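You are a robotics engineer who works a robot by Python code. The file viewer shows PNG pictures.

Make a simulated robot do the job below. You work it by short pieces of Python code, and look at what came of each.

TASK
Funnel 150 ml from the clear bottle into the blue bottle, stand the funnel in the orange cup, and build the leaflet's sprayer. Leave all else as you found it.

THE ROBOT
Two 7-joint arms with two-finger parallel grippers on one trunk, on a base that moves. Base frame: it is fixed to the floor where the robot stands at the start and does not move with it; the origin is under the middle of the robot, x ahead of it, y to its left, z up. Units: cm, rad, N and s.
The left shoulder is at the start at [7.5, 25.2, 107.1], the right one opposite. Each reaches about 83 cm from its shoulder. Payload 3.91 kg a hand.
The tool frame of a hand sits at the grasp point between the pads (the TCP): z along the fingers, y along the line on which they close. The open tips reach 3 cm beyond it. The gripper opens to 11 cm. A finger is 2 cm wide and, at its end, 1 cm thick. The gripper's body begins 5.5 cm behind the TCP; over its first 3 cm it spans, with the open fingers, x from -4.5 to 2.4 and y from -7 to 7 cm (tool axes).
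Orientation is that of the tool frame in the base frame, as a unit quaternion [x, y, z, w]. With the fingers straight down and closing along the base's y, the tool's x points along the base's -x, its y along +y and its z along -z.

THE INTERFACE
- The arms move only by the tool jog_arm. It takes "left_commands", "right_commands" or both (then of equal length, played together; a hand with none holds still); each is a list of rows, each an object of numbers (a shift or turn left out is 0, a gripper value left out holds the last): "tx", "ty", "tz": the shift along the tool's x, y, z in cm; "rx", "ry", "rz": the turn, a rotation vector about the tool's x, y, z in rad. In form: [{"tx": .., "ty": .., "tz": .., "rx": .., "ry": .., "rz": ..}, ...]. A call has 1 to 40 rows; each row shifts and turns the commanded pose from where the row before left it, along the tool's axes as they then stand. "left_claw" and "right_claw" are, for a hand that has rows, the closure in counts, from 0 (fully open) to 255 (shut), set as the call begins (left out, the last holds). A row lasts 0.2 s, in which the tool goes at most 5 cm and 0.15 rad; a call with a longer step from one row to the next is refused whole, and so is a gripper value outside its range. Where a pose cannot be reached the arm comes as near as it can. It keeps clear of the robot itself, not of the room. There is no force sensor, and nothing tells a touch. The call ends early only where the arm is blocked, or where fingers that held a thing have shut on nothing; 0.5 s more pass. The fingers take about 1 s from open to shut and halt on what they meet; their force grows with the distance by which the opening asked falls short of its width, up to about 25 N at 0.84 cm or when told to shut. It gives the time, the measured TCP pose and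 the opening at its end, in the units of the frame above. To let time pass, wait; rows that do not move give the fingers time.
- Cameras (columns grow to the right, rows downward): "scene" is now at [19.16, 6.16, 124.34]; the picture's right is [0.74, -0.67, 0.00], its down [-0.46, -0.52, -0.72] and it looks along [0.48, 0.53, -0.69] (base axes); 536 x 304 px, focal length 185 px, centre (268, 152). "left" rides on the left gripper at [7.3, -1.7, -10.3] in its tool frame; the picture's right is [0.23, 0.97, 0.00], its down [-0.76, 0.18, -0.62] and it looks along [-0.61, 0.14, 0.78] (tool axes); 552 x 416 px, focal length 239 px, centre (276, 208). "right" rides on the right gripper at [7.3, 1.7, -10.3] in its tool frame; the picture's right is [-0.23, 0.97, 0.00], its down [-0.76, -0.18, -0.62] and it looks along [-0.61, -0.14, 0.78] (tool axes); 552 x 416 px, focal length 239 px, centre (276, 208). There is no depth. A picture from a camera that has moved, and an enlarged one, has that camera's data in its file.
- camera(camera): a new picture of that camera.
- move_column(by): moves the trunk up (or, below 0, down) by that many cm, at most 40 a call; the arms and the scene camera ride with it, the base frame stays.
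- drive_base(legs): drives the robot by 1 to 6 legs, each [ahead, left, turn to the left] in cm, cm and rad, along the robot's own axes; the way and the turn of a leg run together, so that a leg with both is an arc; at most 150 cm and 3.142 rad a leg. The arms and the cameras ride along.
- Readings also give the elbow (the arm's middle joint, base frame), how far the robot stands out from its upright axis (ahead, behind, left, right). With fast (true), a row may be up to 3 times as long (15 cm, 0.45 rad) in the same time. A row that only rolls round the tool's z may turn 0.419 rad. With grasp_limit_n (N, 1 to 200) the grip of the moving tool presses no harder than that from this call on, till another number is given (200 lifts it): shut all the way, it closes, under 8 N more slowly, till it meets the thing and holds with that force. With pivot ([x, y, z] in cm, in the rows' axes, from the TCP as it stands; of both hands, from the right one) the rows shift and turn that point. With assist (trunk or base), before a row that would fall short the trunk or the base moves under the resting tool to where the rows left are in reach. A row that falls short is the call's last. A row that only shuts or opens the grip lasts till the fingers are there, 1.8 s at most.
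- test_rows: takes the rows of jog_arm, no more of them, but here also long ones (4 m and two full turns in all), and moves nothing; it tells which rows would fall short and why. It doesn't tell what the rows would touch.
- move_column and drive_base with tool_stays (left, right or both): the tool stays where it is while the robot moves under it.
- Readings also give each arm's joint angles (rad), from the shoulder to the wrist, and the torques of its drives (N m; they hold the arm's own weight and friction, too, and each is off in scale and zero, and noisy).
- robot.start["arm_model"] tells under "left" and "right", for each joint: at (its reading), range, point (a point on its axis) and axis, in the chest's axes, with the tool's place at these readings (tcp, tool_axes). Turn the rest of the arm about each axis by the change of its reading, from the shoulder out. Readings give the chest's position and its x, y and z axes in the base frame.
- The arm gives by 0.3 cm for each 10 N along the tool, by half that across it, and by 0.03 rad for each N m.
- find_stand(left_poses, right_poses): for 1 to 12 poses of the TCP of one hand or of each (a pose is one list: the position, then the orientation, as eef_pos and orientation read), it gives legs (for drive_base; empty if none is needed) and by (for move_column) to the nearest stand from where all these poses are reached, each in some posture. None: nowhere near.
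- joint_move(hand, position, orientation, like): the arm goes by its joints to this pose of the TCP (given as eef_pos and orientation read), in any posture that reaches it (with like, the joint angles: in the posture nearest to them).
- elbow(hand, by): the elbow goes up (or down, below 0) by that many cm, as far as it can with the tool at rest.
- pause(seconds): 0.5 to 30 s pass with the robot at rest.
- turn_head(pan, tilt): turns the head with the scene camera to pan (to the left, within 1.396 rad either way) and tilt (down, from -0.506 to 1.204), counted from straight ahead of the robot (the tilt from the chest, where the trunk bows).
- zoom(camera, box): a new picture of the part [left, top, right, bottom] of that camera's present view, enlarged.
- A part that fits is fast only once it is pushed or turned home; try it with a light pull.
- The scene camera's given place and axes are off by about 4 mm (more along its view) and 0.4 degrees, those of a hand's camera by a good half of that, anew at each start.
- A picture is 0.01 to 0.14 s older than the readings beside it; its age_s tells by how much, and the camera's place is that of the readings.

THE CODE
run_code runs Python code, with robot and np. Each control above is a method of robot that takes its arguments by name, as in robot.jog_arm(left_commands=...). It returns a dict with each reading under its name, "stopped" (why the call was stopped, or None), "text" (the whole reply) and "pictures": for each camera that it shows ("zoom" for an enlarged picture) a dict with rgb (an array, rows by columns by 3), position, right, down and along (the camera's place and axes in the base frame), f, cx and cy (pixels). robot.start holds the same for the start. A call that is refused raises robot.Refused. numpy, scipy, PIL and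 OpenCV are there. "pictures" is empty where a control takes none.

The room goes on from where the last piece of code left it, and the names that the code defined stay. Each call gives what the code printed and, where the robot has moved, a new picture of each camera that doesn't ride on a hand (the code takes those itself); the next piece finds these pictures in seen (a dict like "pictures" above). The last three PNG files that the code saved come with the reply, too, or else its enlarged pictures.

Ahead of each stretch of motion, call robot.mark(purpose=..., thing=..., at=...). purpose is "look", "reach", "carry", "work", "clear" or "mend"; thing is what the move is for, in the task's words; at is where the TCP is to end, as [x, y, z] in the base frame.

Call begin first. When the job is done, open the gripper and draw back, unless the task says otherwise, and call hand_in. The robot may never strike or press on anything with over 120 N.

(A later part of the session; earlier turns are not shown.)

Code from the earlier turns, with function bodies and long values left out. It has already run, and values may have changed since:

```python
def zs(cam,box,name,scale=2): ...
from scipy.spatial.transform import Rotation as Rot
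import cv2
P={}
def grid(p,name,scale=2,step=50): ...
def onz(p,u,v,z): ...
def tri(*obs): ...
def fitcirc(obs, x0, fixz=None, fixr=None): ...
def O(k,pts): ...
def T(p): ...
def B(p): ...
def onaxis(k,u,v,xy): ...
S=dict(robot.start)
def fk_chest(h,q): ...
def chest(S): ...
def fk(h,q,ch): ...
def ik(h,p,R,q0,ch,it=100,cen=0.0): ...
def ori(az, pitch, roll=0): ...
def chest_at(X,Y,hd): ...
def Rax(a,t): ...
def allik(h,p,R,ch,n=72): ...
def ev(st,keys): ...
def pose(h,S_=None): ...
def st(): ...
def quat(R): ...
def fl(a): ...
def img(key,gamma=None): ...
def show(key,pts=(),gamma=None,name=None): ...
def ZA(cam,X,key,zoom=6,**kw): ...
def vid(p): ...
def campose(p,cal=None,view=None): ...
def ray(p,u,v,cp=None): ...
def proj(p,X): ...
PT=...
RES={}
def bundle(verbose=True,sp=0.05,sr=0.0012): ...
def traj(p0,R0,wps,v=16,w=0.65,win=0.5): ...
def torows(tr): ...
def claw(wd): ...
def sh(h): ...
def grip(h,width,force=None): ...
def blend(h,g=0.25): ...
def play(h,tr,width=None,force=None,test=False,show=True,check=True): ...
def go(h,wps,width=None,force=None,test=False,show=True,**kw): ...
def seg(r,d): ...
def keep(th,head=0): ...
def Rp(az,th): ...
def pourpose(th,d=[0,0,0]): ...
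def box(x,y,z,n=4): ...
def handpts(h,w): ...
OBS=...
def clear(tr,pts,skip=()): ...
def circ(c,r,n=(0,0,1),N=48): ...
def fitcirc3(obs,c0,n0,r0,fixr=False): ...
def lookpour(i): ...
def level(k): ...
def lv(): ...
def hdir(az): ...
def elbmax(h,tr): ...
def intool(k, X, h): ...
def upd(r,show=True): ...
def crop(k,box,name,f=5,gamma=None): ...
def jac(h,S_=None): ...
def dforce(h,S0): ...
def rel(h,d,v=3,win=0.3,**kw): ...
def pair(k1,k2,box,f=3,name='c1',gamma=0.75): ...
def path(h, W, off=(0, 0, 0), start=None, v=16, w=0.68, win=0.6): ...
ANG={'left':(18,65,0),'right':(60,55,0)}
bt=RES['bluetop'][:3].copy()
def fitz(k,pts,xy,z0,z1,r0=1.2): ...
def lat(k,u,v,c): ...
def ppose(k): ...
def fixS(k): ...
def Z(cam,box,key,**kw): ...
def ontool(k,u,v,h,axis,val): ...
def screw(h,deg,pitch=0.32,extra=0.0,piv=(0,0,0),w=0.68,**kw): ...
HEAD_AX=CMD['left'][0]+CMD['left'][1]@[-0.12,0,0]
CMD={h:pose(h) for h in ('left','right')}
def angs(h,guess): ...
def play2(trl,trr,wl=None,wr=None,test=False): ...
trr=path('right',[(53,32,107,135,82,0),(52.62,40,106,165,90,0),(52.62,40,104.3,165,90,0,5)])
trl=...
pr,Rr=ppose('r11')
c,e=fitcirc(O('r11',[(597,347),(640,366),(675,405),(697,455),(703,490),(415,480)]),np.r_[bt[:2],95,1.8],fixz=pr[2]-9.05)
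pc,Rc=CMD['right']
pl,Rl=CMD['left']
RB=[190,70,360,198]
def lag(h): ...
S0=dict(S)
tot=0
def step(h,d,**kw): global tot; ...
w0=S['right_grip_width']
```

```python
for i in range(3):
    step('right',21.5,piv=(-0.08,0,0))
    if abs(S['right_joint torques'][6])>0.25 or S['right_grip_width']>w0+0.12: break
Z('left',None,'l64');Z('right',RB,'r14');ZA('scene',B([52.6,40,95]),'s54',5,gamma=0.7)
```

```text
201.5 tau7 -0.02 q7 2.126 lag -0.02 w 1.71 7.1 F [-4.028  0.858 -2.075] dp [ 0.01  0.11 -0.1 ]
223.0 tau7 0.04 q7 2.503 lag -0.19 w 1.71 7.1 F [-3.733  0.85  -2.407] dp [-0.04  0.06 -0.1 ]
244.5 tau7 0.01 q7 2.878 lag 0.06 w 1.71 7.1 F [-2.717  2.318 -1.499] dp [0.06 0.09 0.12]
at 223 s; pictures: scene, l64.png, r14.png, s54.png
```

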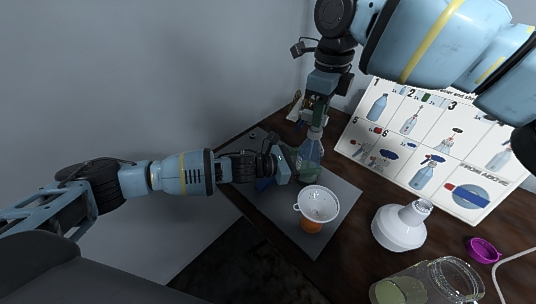

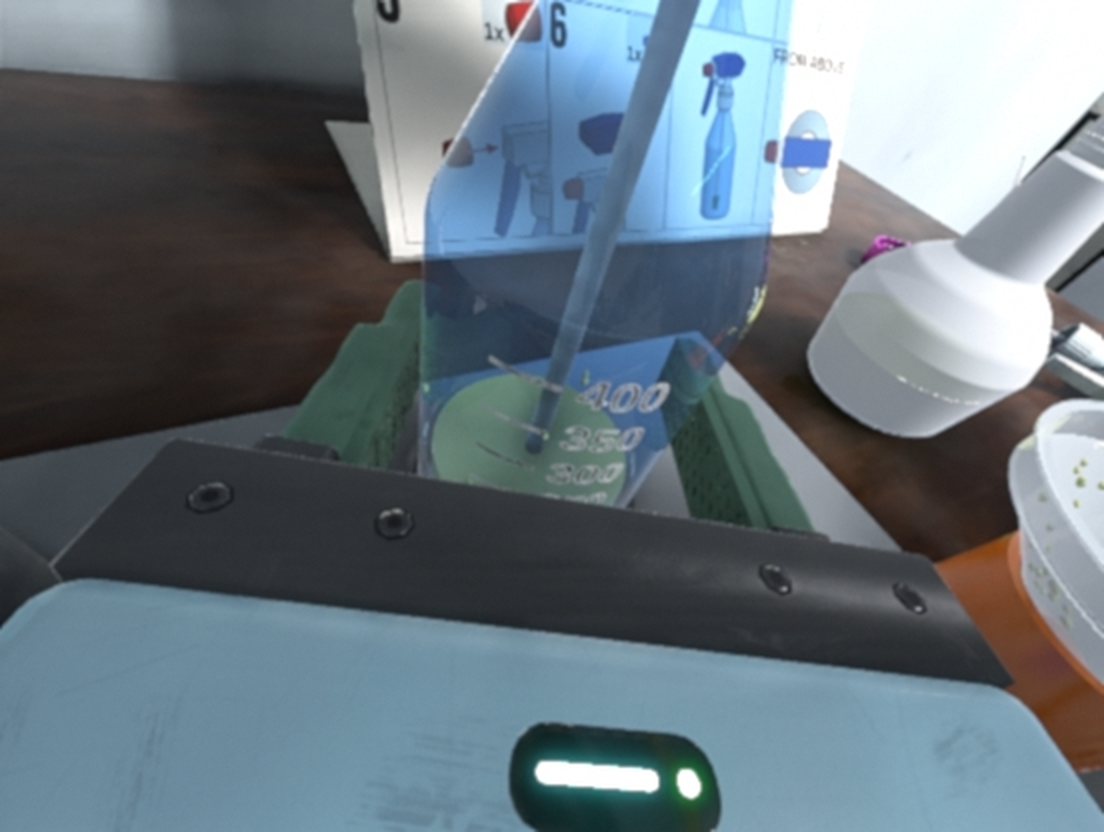

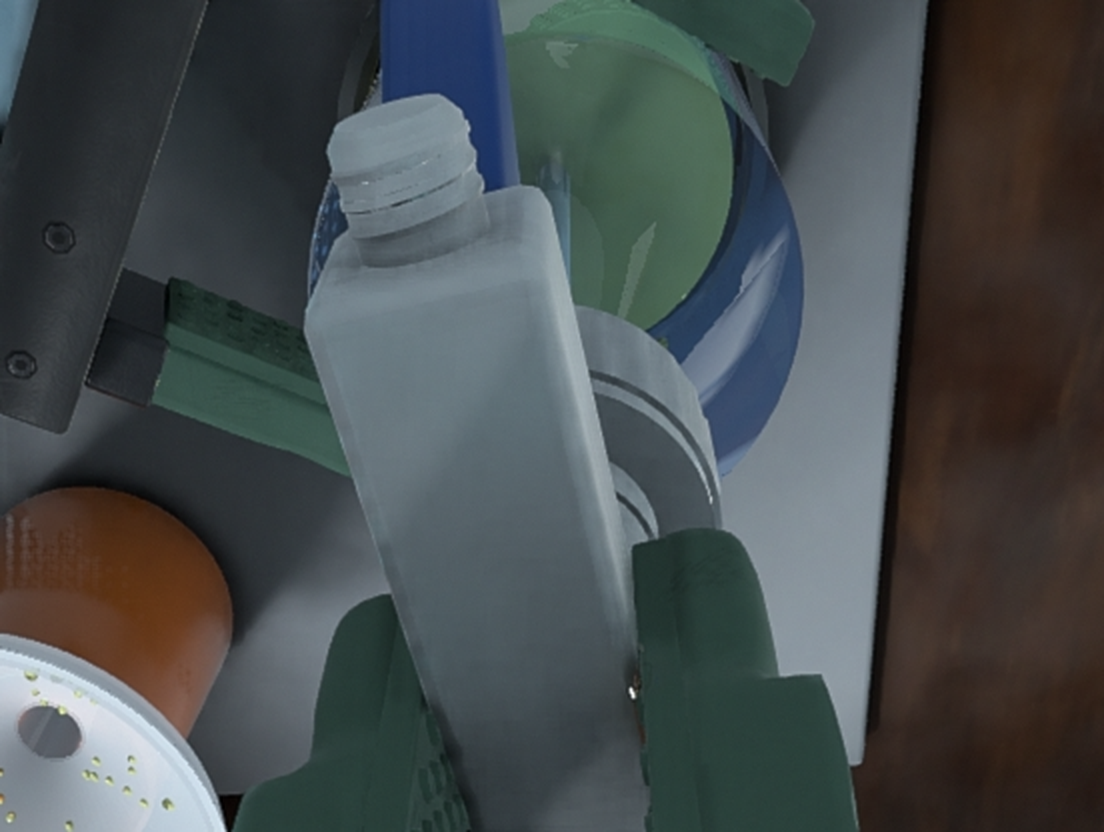

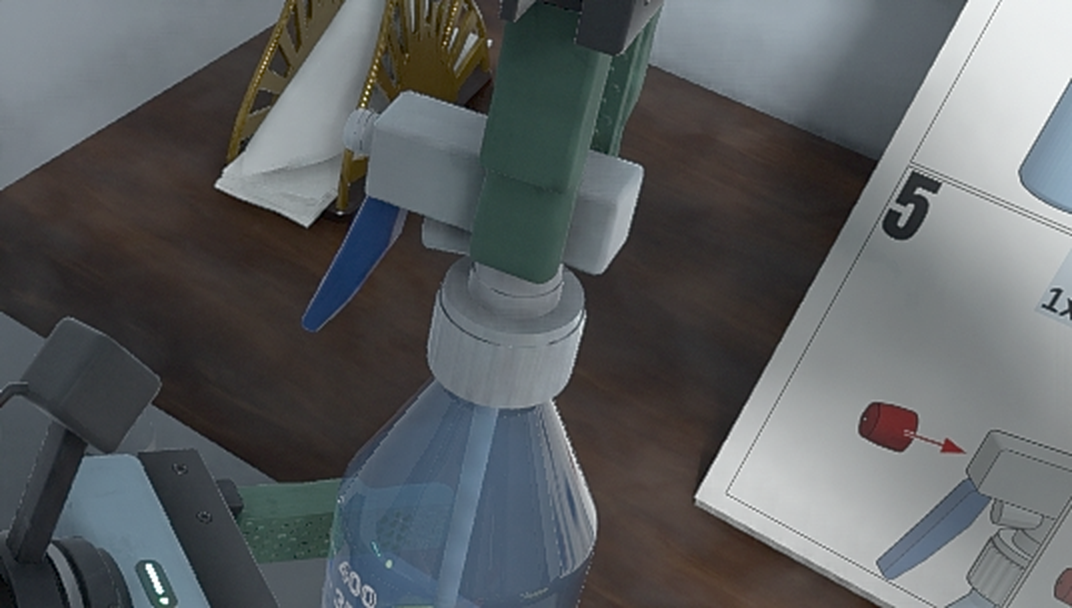

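```python
def rollback(h,deg,rate=0.36):
    a=np.radians(deg);n=int(np.ceil(abs(a)/rate))+1;w=np.ones(n);w[0]=w[-1]=0.5;w*=a/w.sum()
    r=upd(robot.jog_arm(**{h+'_commands':[{'rz':float(x)} for x in w]}),False)
    if r['stopped']: sh(h);CMD[h]=pose(h);raise RuntimeError('stopped')
    CMD[h]=(CMD[h][0],CMD[h][1]@Rax([0,0,1],a))
grip('right',11)
rollback('right',-180)
Z('right',None,'r15')
grip('right',0)
S0=dict(S);w0=S['right_grip_width']
for i in range(9):
    step('right',20)
    if abs(S['right_joint torques'][6])>0.15 or S['right_grip_width']>w0+0.1: break
Z('left',None,'l65');Z('right',None,'r16')
```

```text
right t 227.9 T [ 52.37  40.28 100.32] z [ 0.001 -0.004 -1.   ] x [-0.18   0.984 -0.004] w 11.0 
   q [2.353, 0.061, -1.571, 1.026, 1.761, -1.705, 2.873] elb [ 47.  11. 115.] tau [19.6, 0.92, 6.94, -1.55, 0.05, 0.1, -0.02]
right t 231.9 T [ 52.64  40.25 100.36] z [-0.001 -0.001 -1.   ] x [ 0.179 -0.984  0.001] w 1.72 
   q [2.295, 0.063, -1.459, 1.03, 1.658, -1.765, -0.258] elb [ 47.  10. 114.] tau [20.31, 0.6, 6.8, -0.36, 0.18, -0.03, -0.01]
264.5 tau7 0.04 q7 0.091 lag -0.1 w 1.71 7.1 F [-0.149  0.027 -3.885] dp [0.09 0.15 0.01]
284.5 tau7 0.59 q7 0.421 lag 1.05 w 1.73 7.11 F [-1.08  -0.229 -0.562] dp [0.01 0.09 0.05]
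at 235 s; pictures: scene, r15.png, l65.png, r16.png
```

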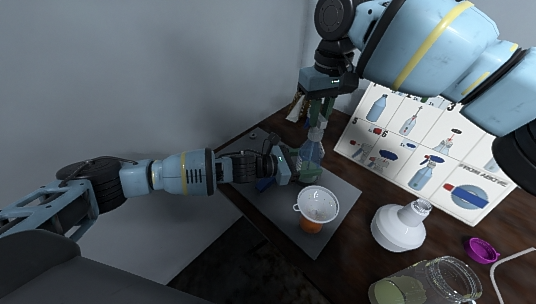

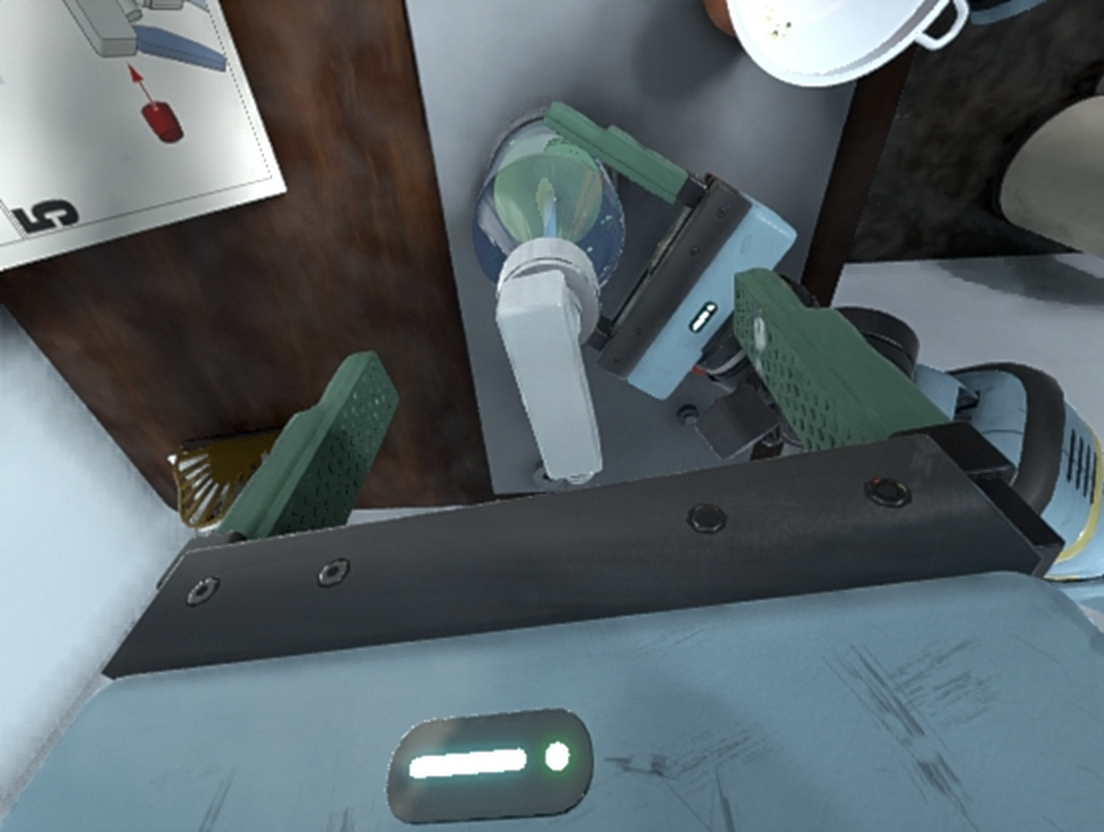

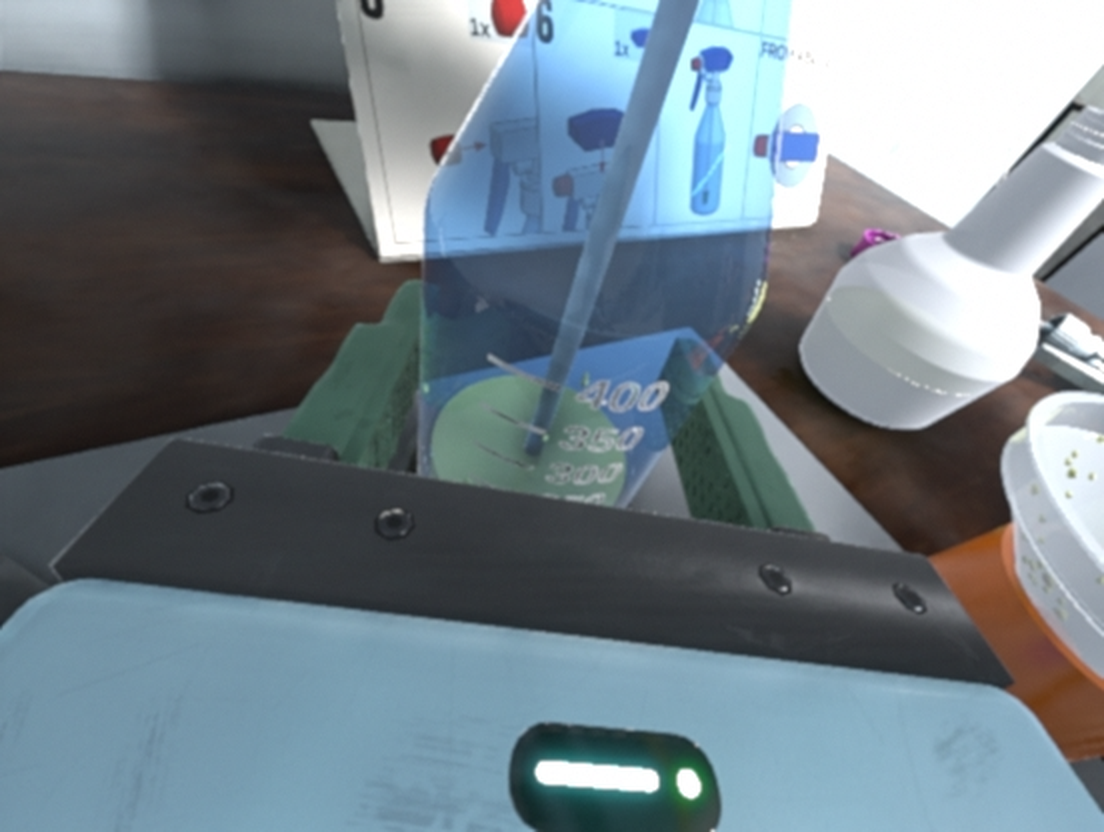

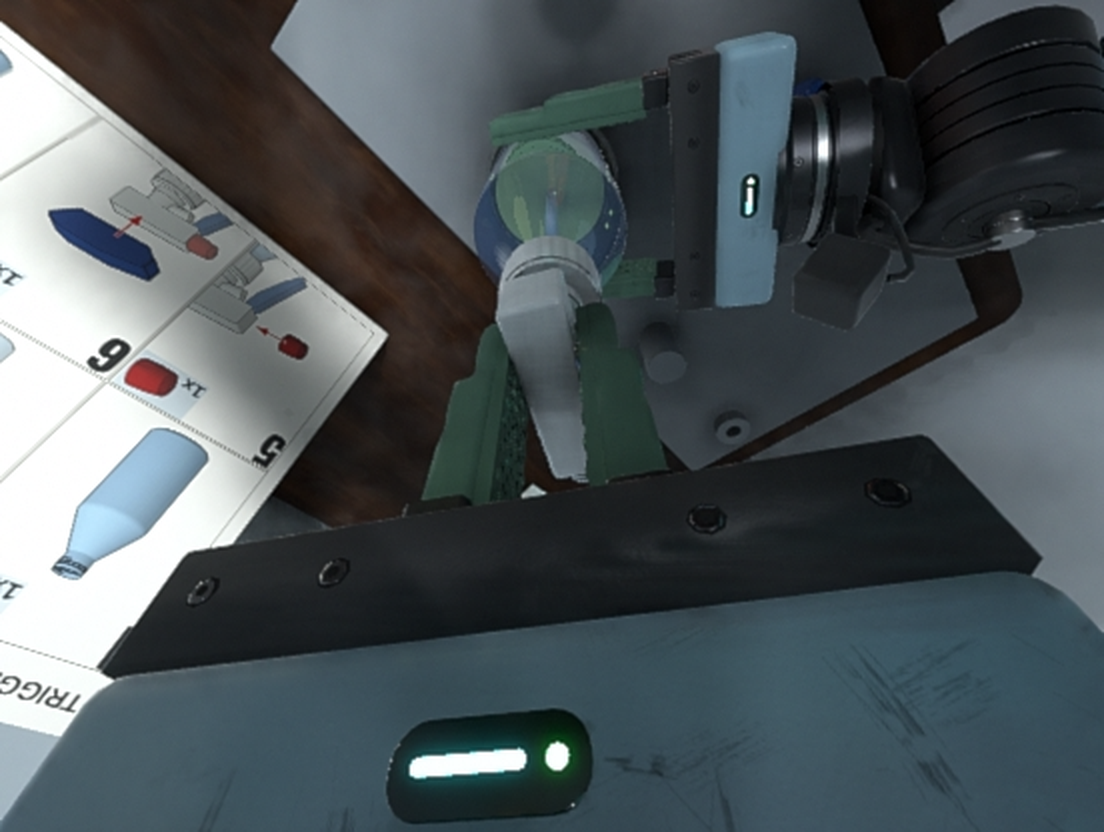

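```python
def relang(): 
    a=T(pose('right')[1][:,0]);b=T(pose('left')[1][:,2]);return round(np.degrees(np.arctan2(a[1],a[0])-np.arctan2(b[1],b[0])),2)
print(relang())
step('right',2.5);print(relang())
Z('left',None,'l66');Z('right',None,'r17')
```

```text
-87.46
287.0 tau7 0.54 q7 0.468 lag 1.0 w 1.74 7.09 F [ 0.385  0.616 -0.356] dp [-0.05  0.14 -0.01]
-89.83
at 240 s; pictures: scene, l66.png, r17.png
```

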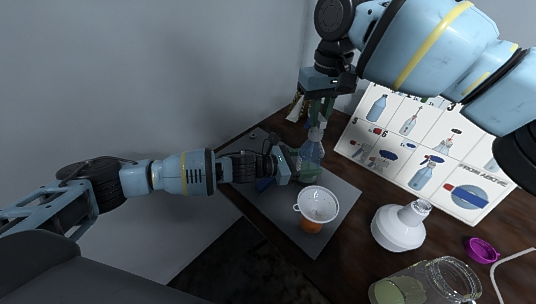

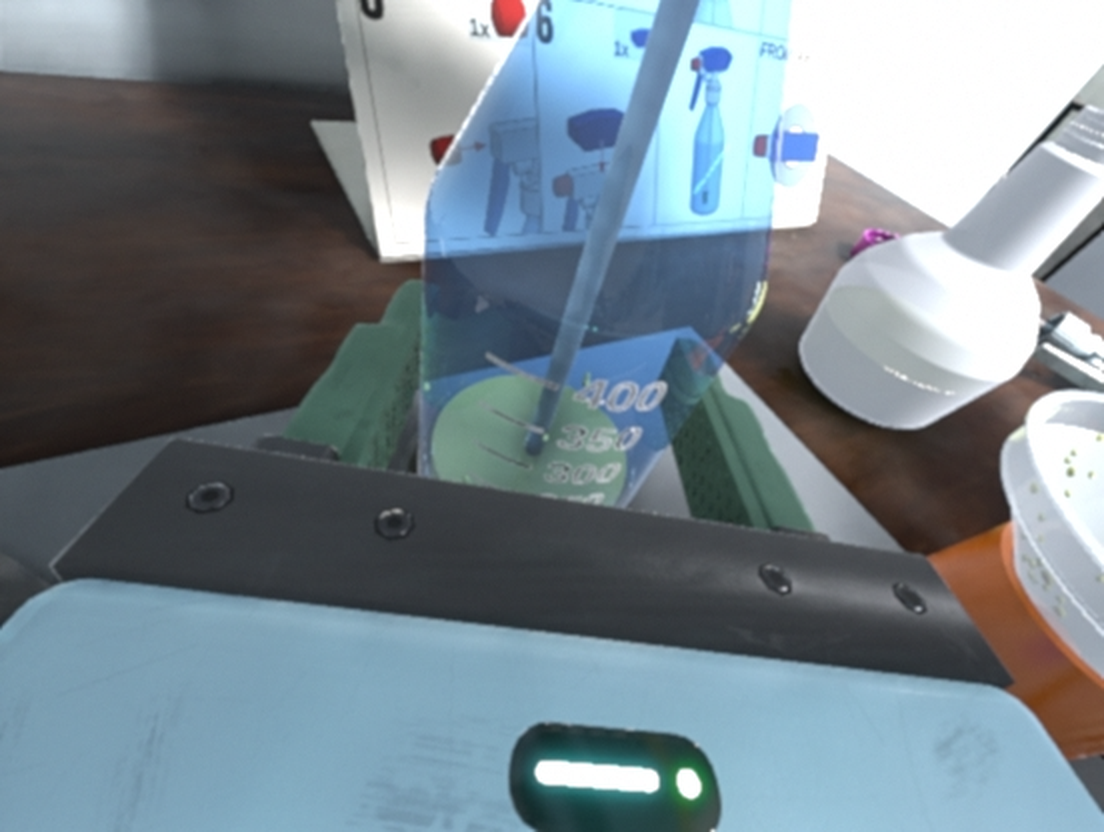

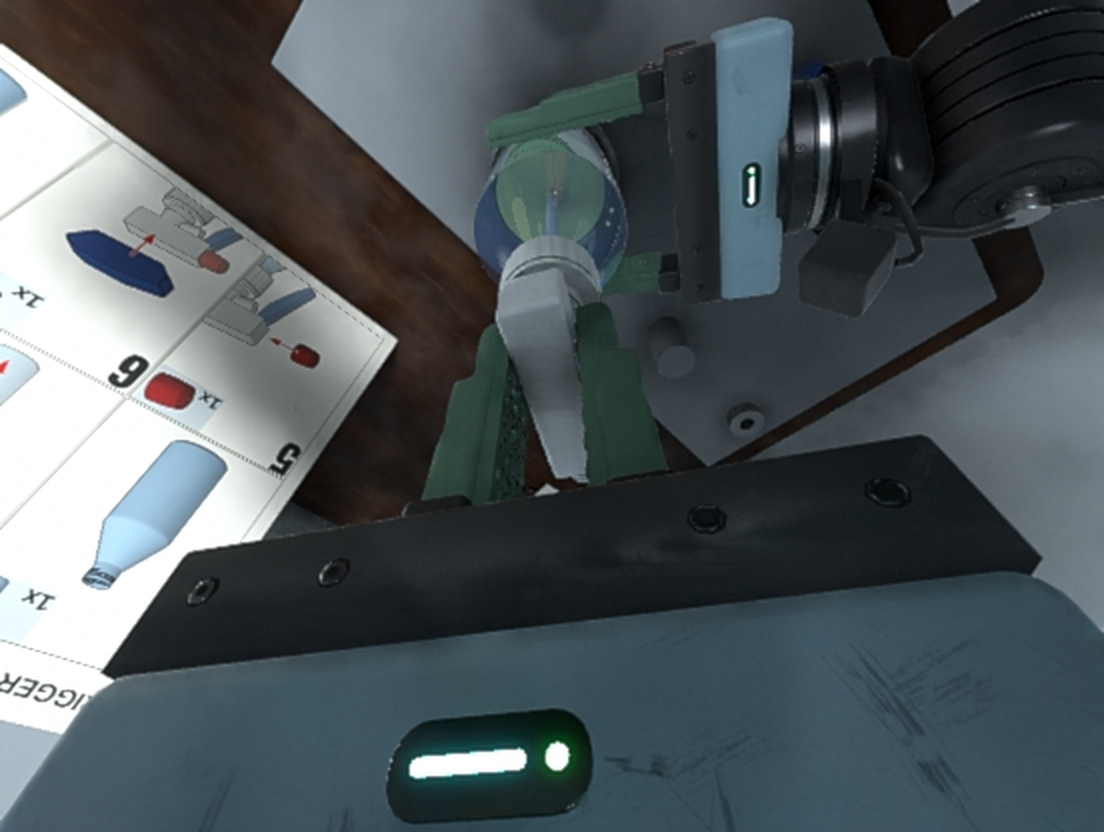

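```python
def shift(k1,k2,box):
    a=np.array(img(k1).convert('L')).astype('float32');b=np.array(img(k2).convert('L')).astype('float32')
    l,t,r,bo=box;m=40
    res=cv2.matchTemplate(b[t-m:bo+m,l-m:r+m],a[t:bo,l:r],cv2.TM_CCOEFF_NORMED);_,mx,_,(x,y)=cv2.minMaxLoc(res)
    f=lambda a,b,c:0.5*(a-c)/(a-2*b+c)
    return round(float(x-m+f(*res[y,x-1:x+2])),2),round(float(y-m+f(*res[y-1:y+2,x])),2),round(mx,2)
def botang(k,u,v):
    p,R=ppose(k);c=p+R@[0,0,1];o,d=ray(k,u,v);e=(o-c)[:2];dd=d[:2]
    t=np.roots([dd@dd,2*e@dd,e@e-3.65**2]).real.min();q=R.T@np.r_[e+t*dd,0];return np.degrees(np.arctan2(q[1],-q[2]))
for a,b in (('l64','l65'),('l65','l66')):
    s=shift(a,b,(590,378,672,416));print(a,b,s,botang(a,625+s[0],397+s[1])-botang(a,625,397))
print(shift('r16','r17',(495,262,575,330)),shift('r16','r17',(552,440,590,486)))
Z('left',[230,160,360,258],'l67');Z('right',[215,85,345,183],'r18')
pair('r16','r17',(470,150,670,350),3)
```

```text
l64 l65 (-0.74, -0.96, 0.96) -0.37178006787727114
l65 l66 (-2.04, -0.16, 0.96) -0.6449710593921338
(-0.02, 0.06, 0.98) (0.3, -0.09, 0.99)
at 244 s; pictures: l67.png, r18.png, c1.png
```

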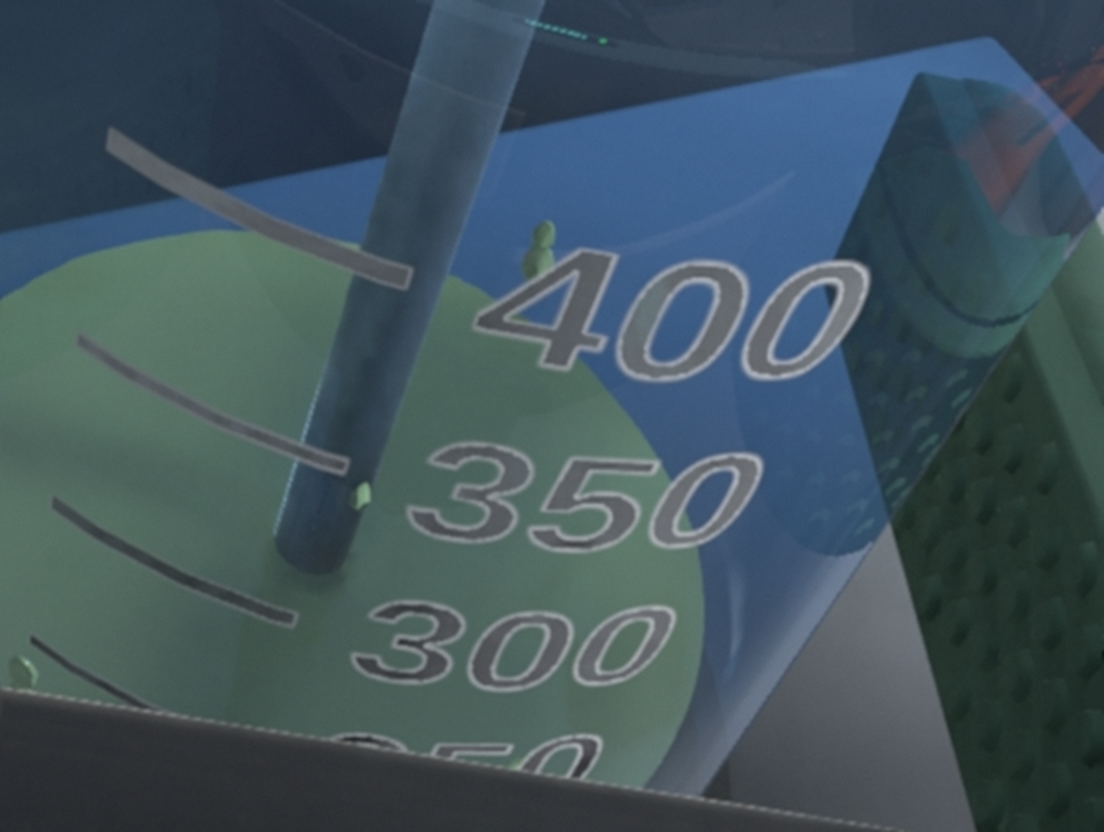

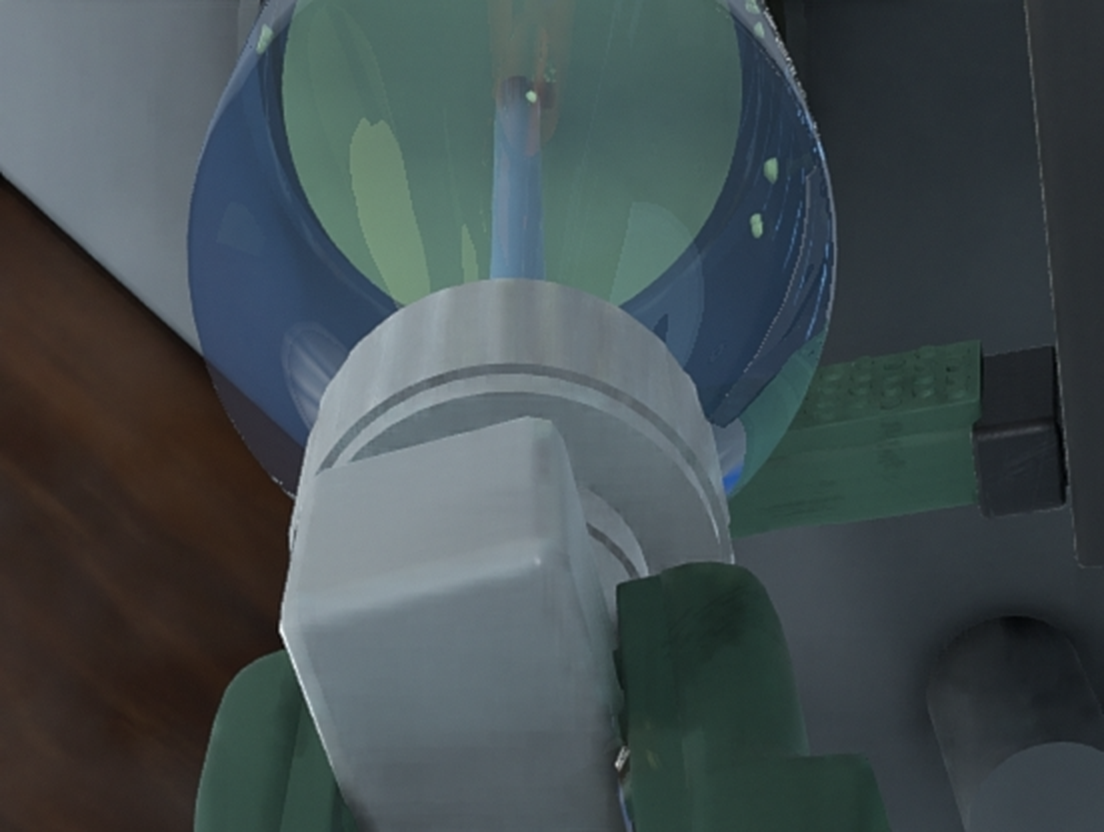

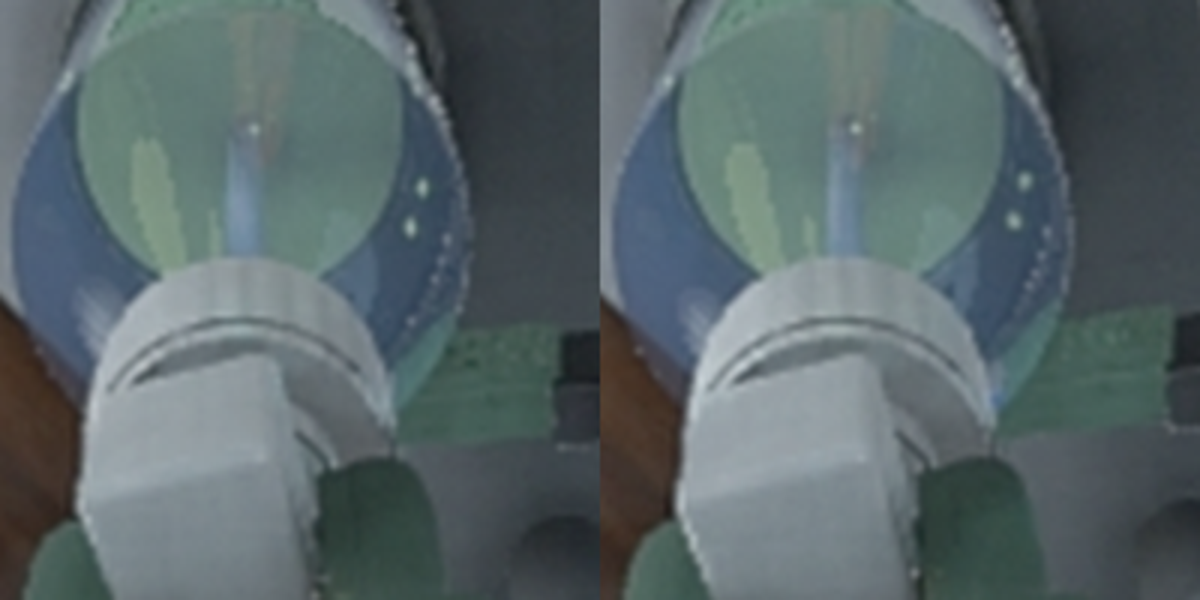

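```python
prev='l66'
for i in range(6):
    step('right',4)
    k=f'lt{i}';Z('left',None,k,save=False);s=shift('l66',k,(590,378,672,416))
    print('    rel',relang(),'bottle slip',round(botang('l66',625+s[0],397+s[1])-botang('l66',625,397),2),s[2])
    if abs(S['right_joint torques'][6])>0.85 or S['right_grip_width']>w0+0.1 or s[0]<-14: break
Z('left',[230,160,360,258],'l68');Z('right',[215,85,345,183],'r19')
```

```text
291.0 tau7 0.57 q7 0.532 lag 0.97 w 1.74 7.06 F [-0.33   1.905 -2.69 ] dp [ 0.11  0.07 -0.04]
    rel -94.29 bottle slip -3.36 0.84
295.0 tau7 0.54 q7 0.606 lag 0.9 w 1.74 7.04 F [-3.035  0.724 -2.714] dp [ 0.09  0.03 -0.02]
    rel -98.29 bottle slip -7.3 0.69
at 250 s; pictures: scene, l68.png, r19.png
```

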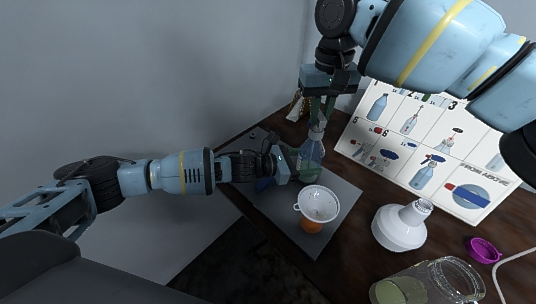

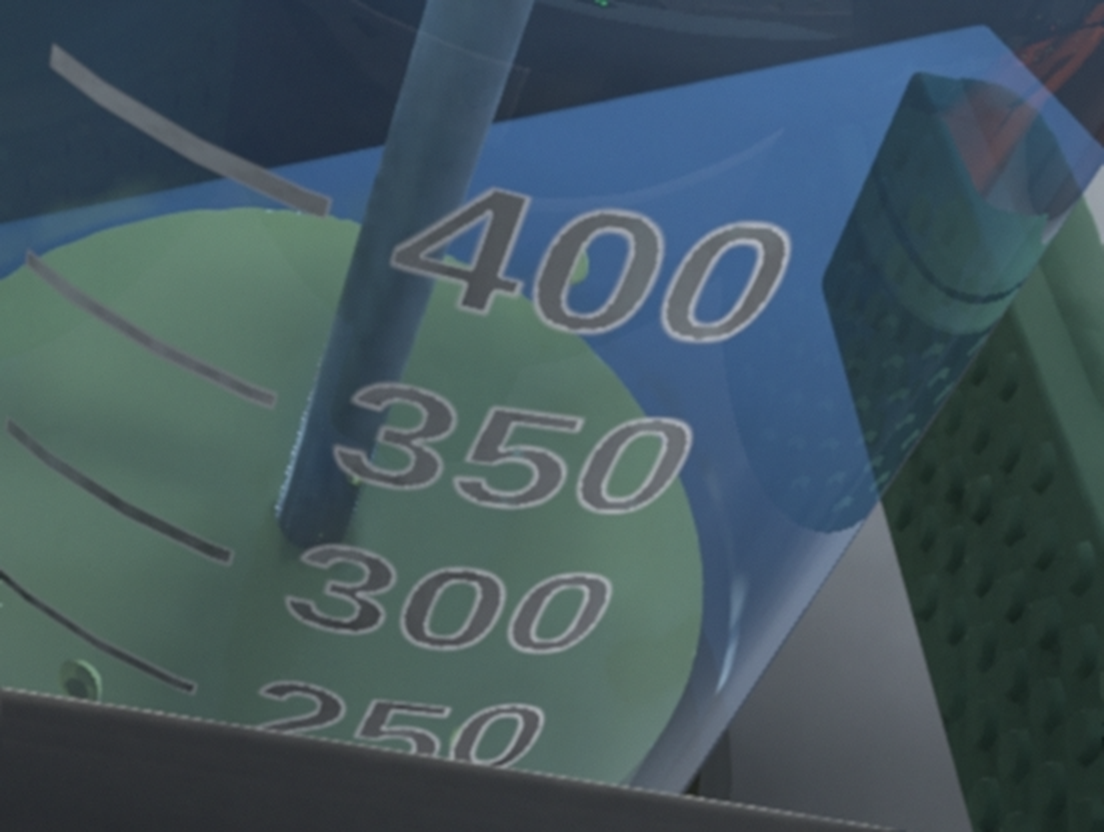

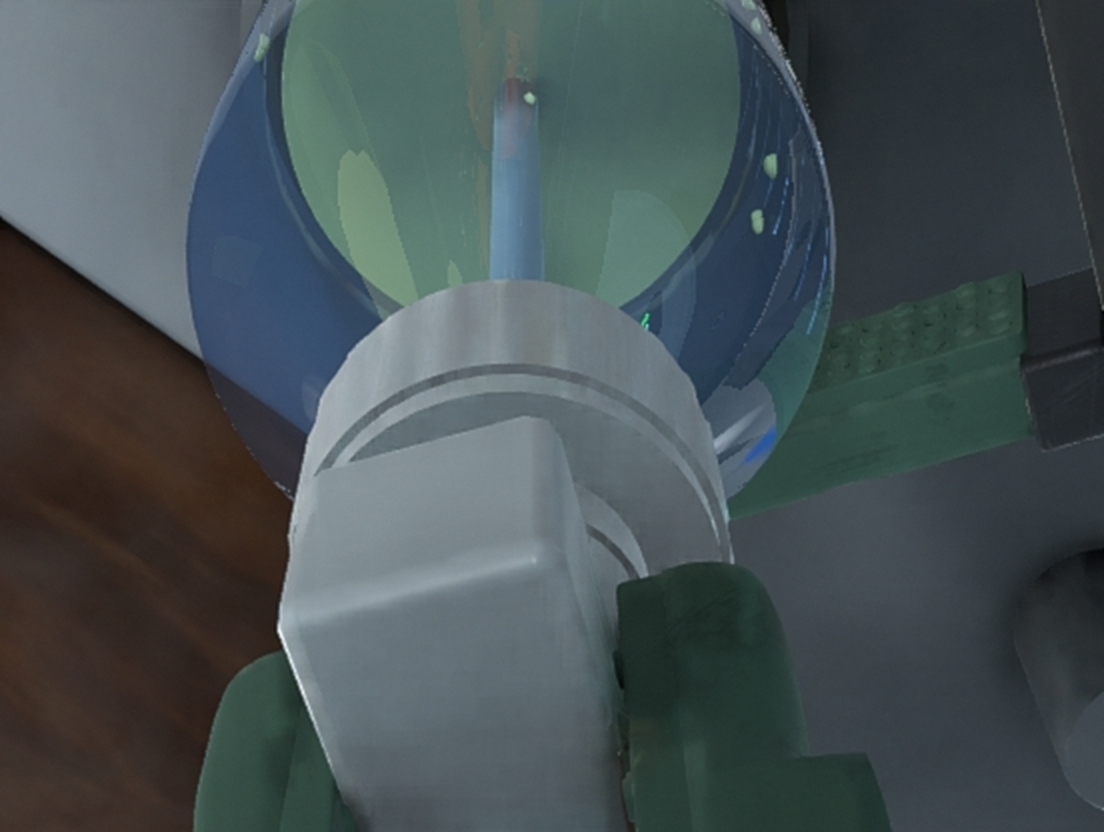

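```python
PT['nozzle']=[o for o in PT['nozzle'] if o[0]!='l41']+[('l42',477,482)]
nz=tri(*PT['nozzle'])[0];nz=RES['nozzle'];nz=onz('l42',477,482,nz[2]);print(T(nz))
print('top',fitz('l42',[(325,410),(350,340),(440,303),(560,345),(630,425),(650,500),(620,570),(535,607),(420,570),(350,490)],nz[:2],77,78.2,0.9))
print('mid',fitz('l42',[(420,228),(480,218),(590,250),(680,340),(704,430)],nz[:2],76.3,77.6,0.9))
print('bot',fitz('l42',[(450,170),(530,143),(620,166),(700,235),(735,310),(742,360)],nz[:2],75.5,76.6,0.9))
robot.mark(purpose='clear',thing='blue bottle',at=fl(B([45,44.5,85])))
grip('left',11)
ANG['right']=angs('right',(50,90,0));print(ANG['right'])
OBS['nozzle']=[(41.05,54.05,1,78)]
g=T(nz)
trl=path('left',[(46.5,43.5,84.5,-30,10,180,12),(44,50,91,-10,40,150),(g[0],g[1],88,20,85,30),(g[0],g[1],82.5,20,90,0,10)],off=(0,0,1))
clear(trl,handpts('left',11));elbmax('left',trl);play('left',trl,test=True)
```

```text
[41.015 53.99  77.997]
top (array([41.015, 53.986, 77.78 ]), np.float64(0.8), np.float64(0.004), np.float64(0.01))
mid (array([41.017, 53.996, 77.02 ]), np.float64(0.9), np.float64(0.006), np.float64(0.01))
bot (array([41.015, 53.986, 76.1  ]), np.float64(0.89), np.float64(0.004), np.float64(0.01))
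left t 250.6 T [51.92 40.47 83.41] z [ 0.855 -0.488 -0.174] x [ 0.15  -0.089  0.985] w 11.01 
   q [1.573, 0.586, -1.436, 1.67, 0.222, -0.073, -2.258] elb [ 9. 64. 92.] tau [17.26, 1.22, 8.85, 3.79, -0.05, 0.57, 0.02]
(np.float64(50.0), np.float64(90.0), np.float64(0.0))
38 {'table': (4.4, 0), 'blue': (1.5, 1), 'funnel': (2.2, 1), 'cup': (3.9, 1), 'head': (5.2, 4), 'gasket': (3.3, 37), 'nozzle': (5.1, 37), 'shroud': (2.0, 1), 'sprayer': (3.1, 0)}
max elbow Y [65, 67, 69, 70, 70, 69, 69, 68, 68, 67, 67, 66, 66, 66]
37 rows: every row is in reach
at 251 s; pictures: scene
```

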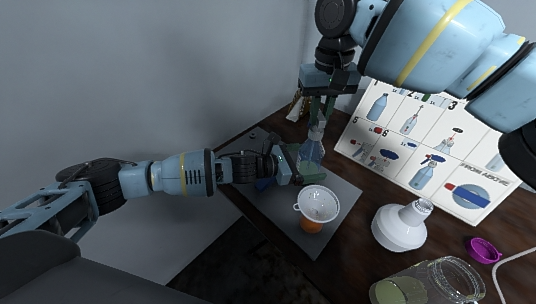

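```python
trl=path('left',[(47,43.3,84.5,-30,10,180,12),(45.5,50,89,-12,35,160),(g[0]+1,g[1],87,0,80,100),(g[0],g[1],82.2,0,90,90,10)],off=(0,0,1))
clear(trl,handpts('left',11));elbmax('left',trl)
h_=T(CMD['right'][0]);print(h_)
trr=path('right',[(h_[0],h_[1],h_[2]+0.35,50,90,0,1.5),(h_[0],h_[1],h_[2]+0.35,170,90,0),(h_[0],h_[1],h_[2]-0.05,170,90,0,1.0)],win=0.4)
robot.mark(purpose='reach',thing='nozzle',at=fl(nz+[0,0,1.65]))
play2(trl,trr);ANG['left']=(0,90,90);ANG['right']=(170,90,0)
Z('right',[215,85,345,183],'r20');ZA('left',nz-[0,0,1],'l69',6);ZA('scene',B([50,40.5,97]),'s55',6,gamma=0.7)
```

```text
26 {'table': (4.4, 0), 'blue': (1.5, 1), 'funnel': (2.3, 1), 'cup': (4.0, 1), 'head': (4.6, 25), 'gasket': (6.9, 17), 'nozzle': (5.0, 25), 'shroud': (2.0, 2), 'sprayer': (3.1, 0)}
max elbow Y [65, 67, 69, 70, 70, 69, 68, 67, 66, 66]
[ 52.557  40.092 100.318]
left t 256.2 T [40.93 54.12 83.09] z [ 0.  0. -1.] x [-0.001  1.     0.   ] w 11.01 
   q [2.004, 0.578, -1.546, 1.567, 1.47, -1.527, -1.086] elb [ 12.  66. 104.] tau [20.26, 0.77, 8.73, 0.5, 0.19, -0.07, 0.03]
   err [-0.08  0.13 -0.11] [0.    0.    0.001]
right t 256.2 T [ 52.58  40.35 100.15] z [ 0.004 -0.001 -1.   ] x [ 0.984 -0.179  0.004] w 1.72 
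   q [2.279, 0.063, -1.429, 1.035, 1.625, -1.78, -1.464] elb [ 47.  10. 113.] tau [18.78, 0.81, 6.3, -0.36, 0.27, -0.05, -0.01]
   err [ 0.02  0.25 -0.12] [-0.001 -0.004 -0.005]
at 257 s; pictures: scene, r20.png, l69.png, s55.png
```

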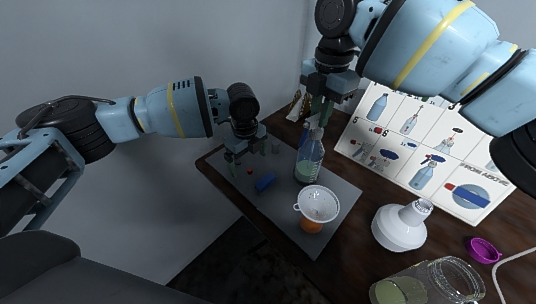

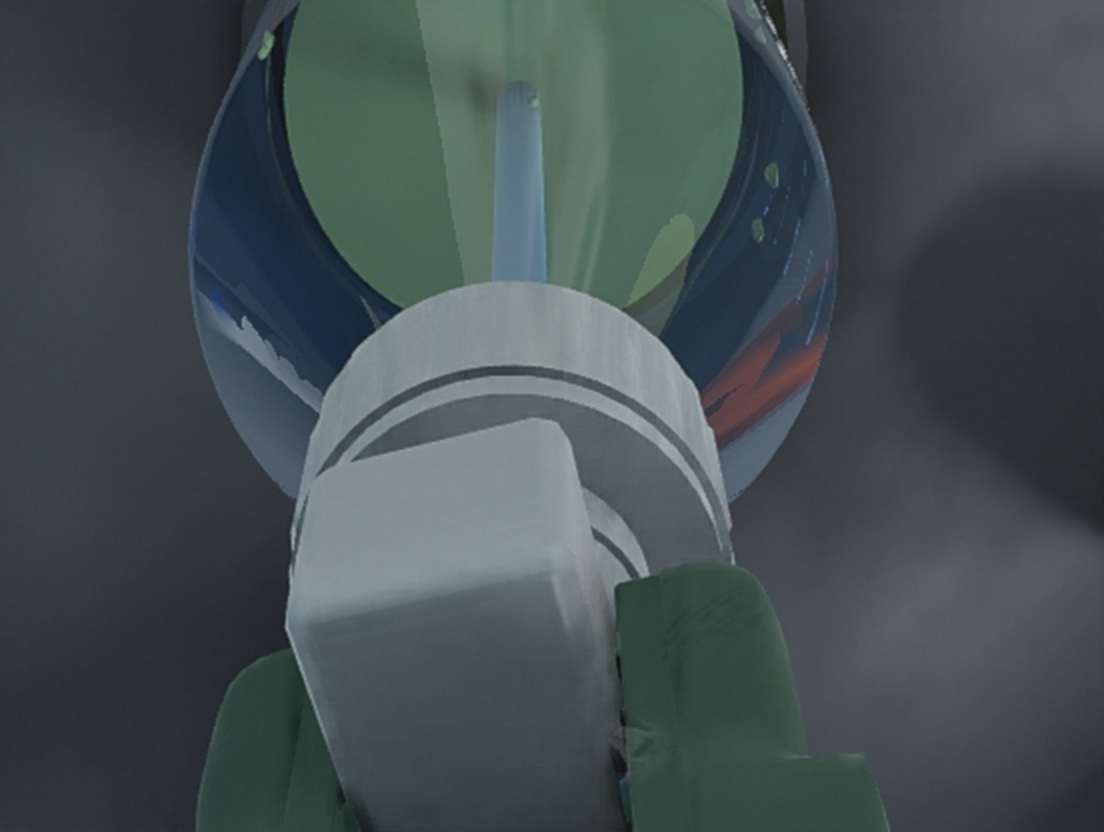

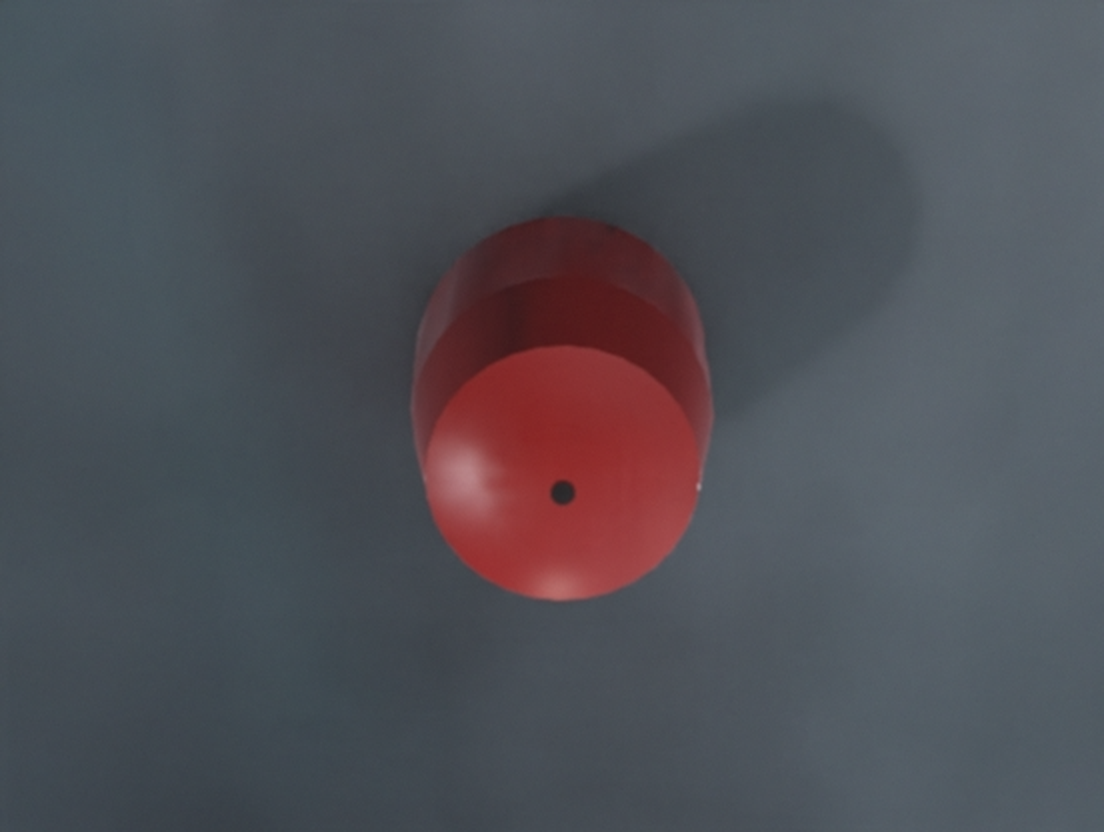

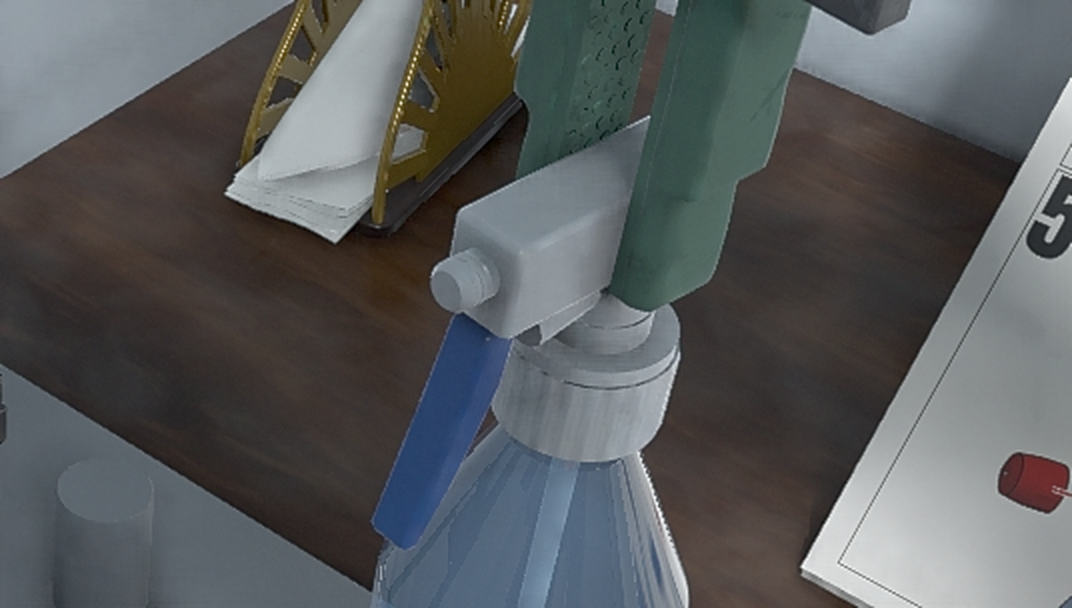

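```python
pl,Rl=ppose('l69')
c,e=fitcirc(O('l69',[(427,470),(460,389),(510,355),(563,346),(630,363),(680,410),(699,475),(670,551),(620,589),(560,601),(500,586),(450,543)]),np.r_[nz[:2],77.8,0.8],fixr=0.8);print(Rl.T@(c[:3]-pl),T(c[:3]),e)
for z in (5.0,5.1,5.2): print(ontool('l69',563,493,'left',2,z))
ZA('scene',nz+[0,0,1],'s56',6,gamma=0.7)
# stub in the right tool frame, from the earlier two views
def toolray(k,u,v):
    p,R=ppose(k);o,d=ray(k,u,v,campose(P[k],view={}));return R.T@(o-p),R.T@d
def tri2(rs):
    A=sum(np.eye(3)-np.outer(d,d) for o,d in rs);b=sum((np.eye(3)-np.outer(d,d))@o for o,d in rs);return np.linalg.solve(A,b)
o,d=toolray('r11',436,114);print(tri2([(o-[-0.13,0,3.72],d),toolray('r12',392,116)]))
a=tri(('r10',264,584),('s52',696,192));print('stub',T(a[0]),a[1])
for n,uv in dict(topF=(332,632),botF=(312,488),topB=(748,560),botB=(722,430),tip=(262,584),root=(320,576)).items():
    o,d=ray('r10',*uv);nn=hdir(75);off=-0.88 if n not in('tip','root') else 0
    q=o+d*((HEAD_AX+off*nn-o)@nn)/(d@nn);print(n,round((q-HEAD_AX)@hdir(-15),2),round(q[2],2))
```

```text
[-0.005  0.054  5.424] [41.088 53.848 77.5  ] [-0.01  0.    0.01  0.   -0.   -0.01 -0.   -0.    0.01  0.01  0.   -0.01]
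[0.09 0.03 5.  ]
[0.04 0.04 5.1 ]
[-0.    0.05  5.2 ]
[ 4.862 -0.125  2.93 ]
stub [57.25  38.532 99.   ] [0.03, 0.03]
topF 4.04 100.03
botF 3.98 97.82
topB -2.03 99.9
botB -2.07 97.9
tip 4.92 98.92
root 4.04 98.93
at 260 s; pictures: s56.png
```

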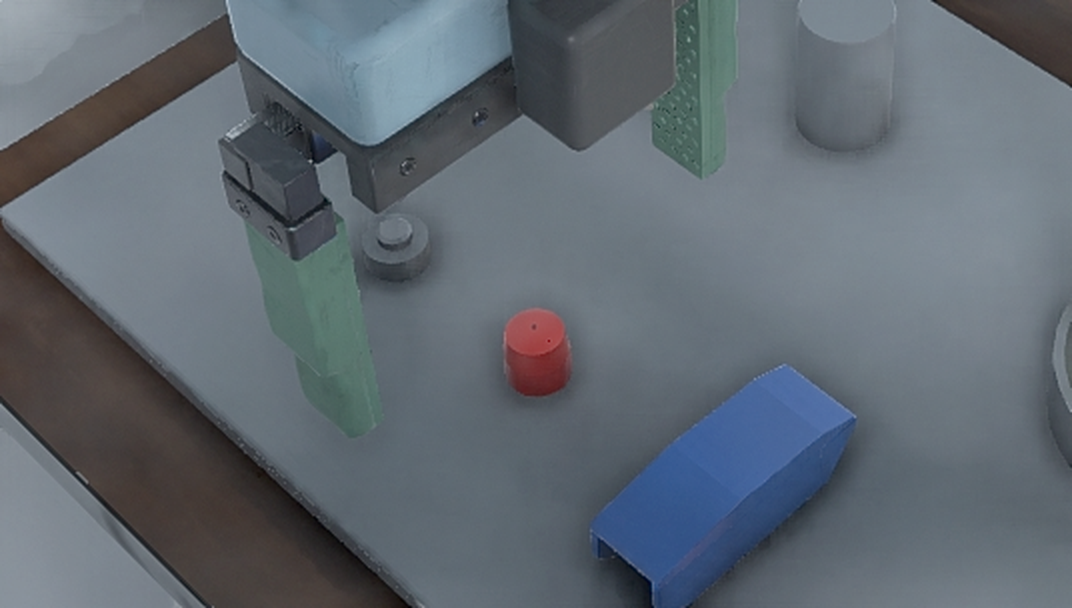

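```python
pc,Rc=CMD['left']
go('left',[(pc+Rc@[0.02,0.02,3.45],Rc)],v=4,win=0.4,width=3.5)
NZB=[230,115,340,198]
Z('left',NZB,'l70',save=False)
grip('left',0,200)
Z('left',NZB,'l71')
stp=onz('s55',445,290,98.65);print(T(stp))
s_=T(stp-2.0*hdir(-10));g=T(CMD['left'][0])
nzT=np.array([0,0,3.6])
tr=path('left',[(g[0],g[1],g[2]-3.6+4,0,90,88,8),(42,48,92,-3,45,20),(s_[0]-2.5,s_[1]+0.5,s_[2],-10,3,-45),(*s_,-10,0,-50,5)],off=nzT)
OBS['sprayer']=[(52.6,40.1,2.3,99.7),(49,40.8,1.5,99.7),(52.6,40.1,4.6,125)]
clear(tr,handpts('left',1.8));elbmax('left',tr)
if 1.5<S['left_grip_width']<1.95:
    robot.mark(purpose='carry',thing='nozzle',at=fl(stp-3*hdir(-10)))
    play('left',tr);ANG['left']=(-10,0,-50)
    Z('left',[216,85,346,183],'l72');ZA('scene',stp,'s57',6,gamma=0.7)
```

```text
left t 265.7 T [41.04 53.91 79.65] z [ 0.  0. -1.] x [-0.001  1.     0.   ] w 3.51 
   q [1.944, 0.567, -1.564, 1.546, 1.421, -1.478, -1.093] elb [ 12.  66. 102.] tau [19.82, 1.64, 8.45, 1.28, 0.03, 0.12, 0.1]
   err [ 0.  -0.1 -0.1] [0.    0.    0.001]
left t 266.3 T [41.03 53.91 79.66] z [ 0.  0. -1.] x [-0.001  1.     0.   ] w 1.73 
   q [1.944, 0.567, -1.564, 1.546, 1.421, -1.477, -1.093] elb [ 12.  66. 102.] tau [19.82, 1.61, 8.42, 0.96, 0.11, 0.02, 0.06]
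[47.756 41.007 98.65 ]
29 {'table': (1.0, 0), 'blue': (6.3, 28), 'funnel': (8.8, 28), 'head': (6.5, 0), 'gasket': (4.1, 0), 'nozzle': (-0.1, 0), 'shroud': (1.7, 0), 'sprayer': (2.4, 28)}
max elbow Y [65, 66, 67, 69, 69, 70, 70, 70, 70, 69, 69]
left t 272.2 T [42.31 41.94 98.6 ] z [ 0.986 -0.167 -0.003] x [-0.129 -0.752 -0.647] w 1.66 
   q [1.196, 0.653, -0.857, 2.316, 0.063, -0.742, 1.703] elb [ 2. 63. 86.] tau [13.6, 2.81, 6.26, 4.03, -0.39, 0.64, 0.02]
   err [ 0.07 -0.04 -0.05] [0.006 0.002 0.007]
at 273 s; pictures: scene, l71.png, l72.png, s57.png
```

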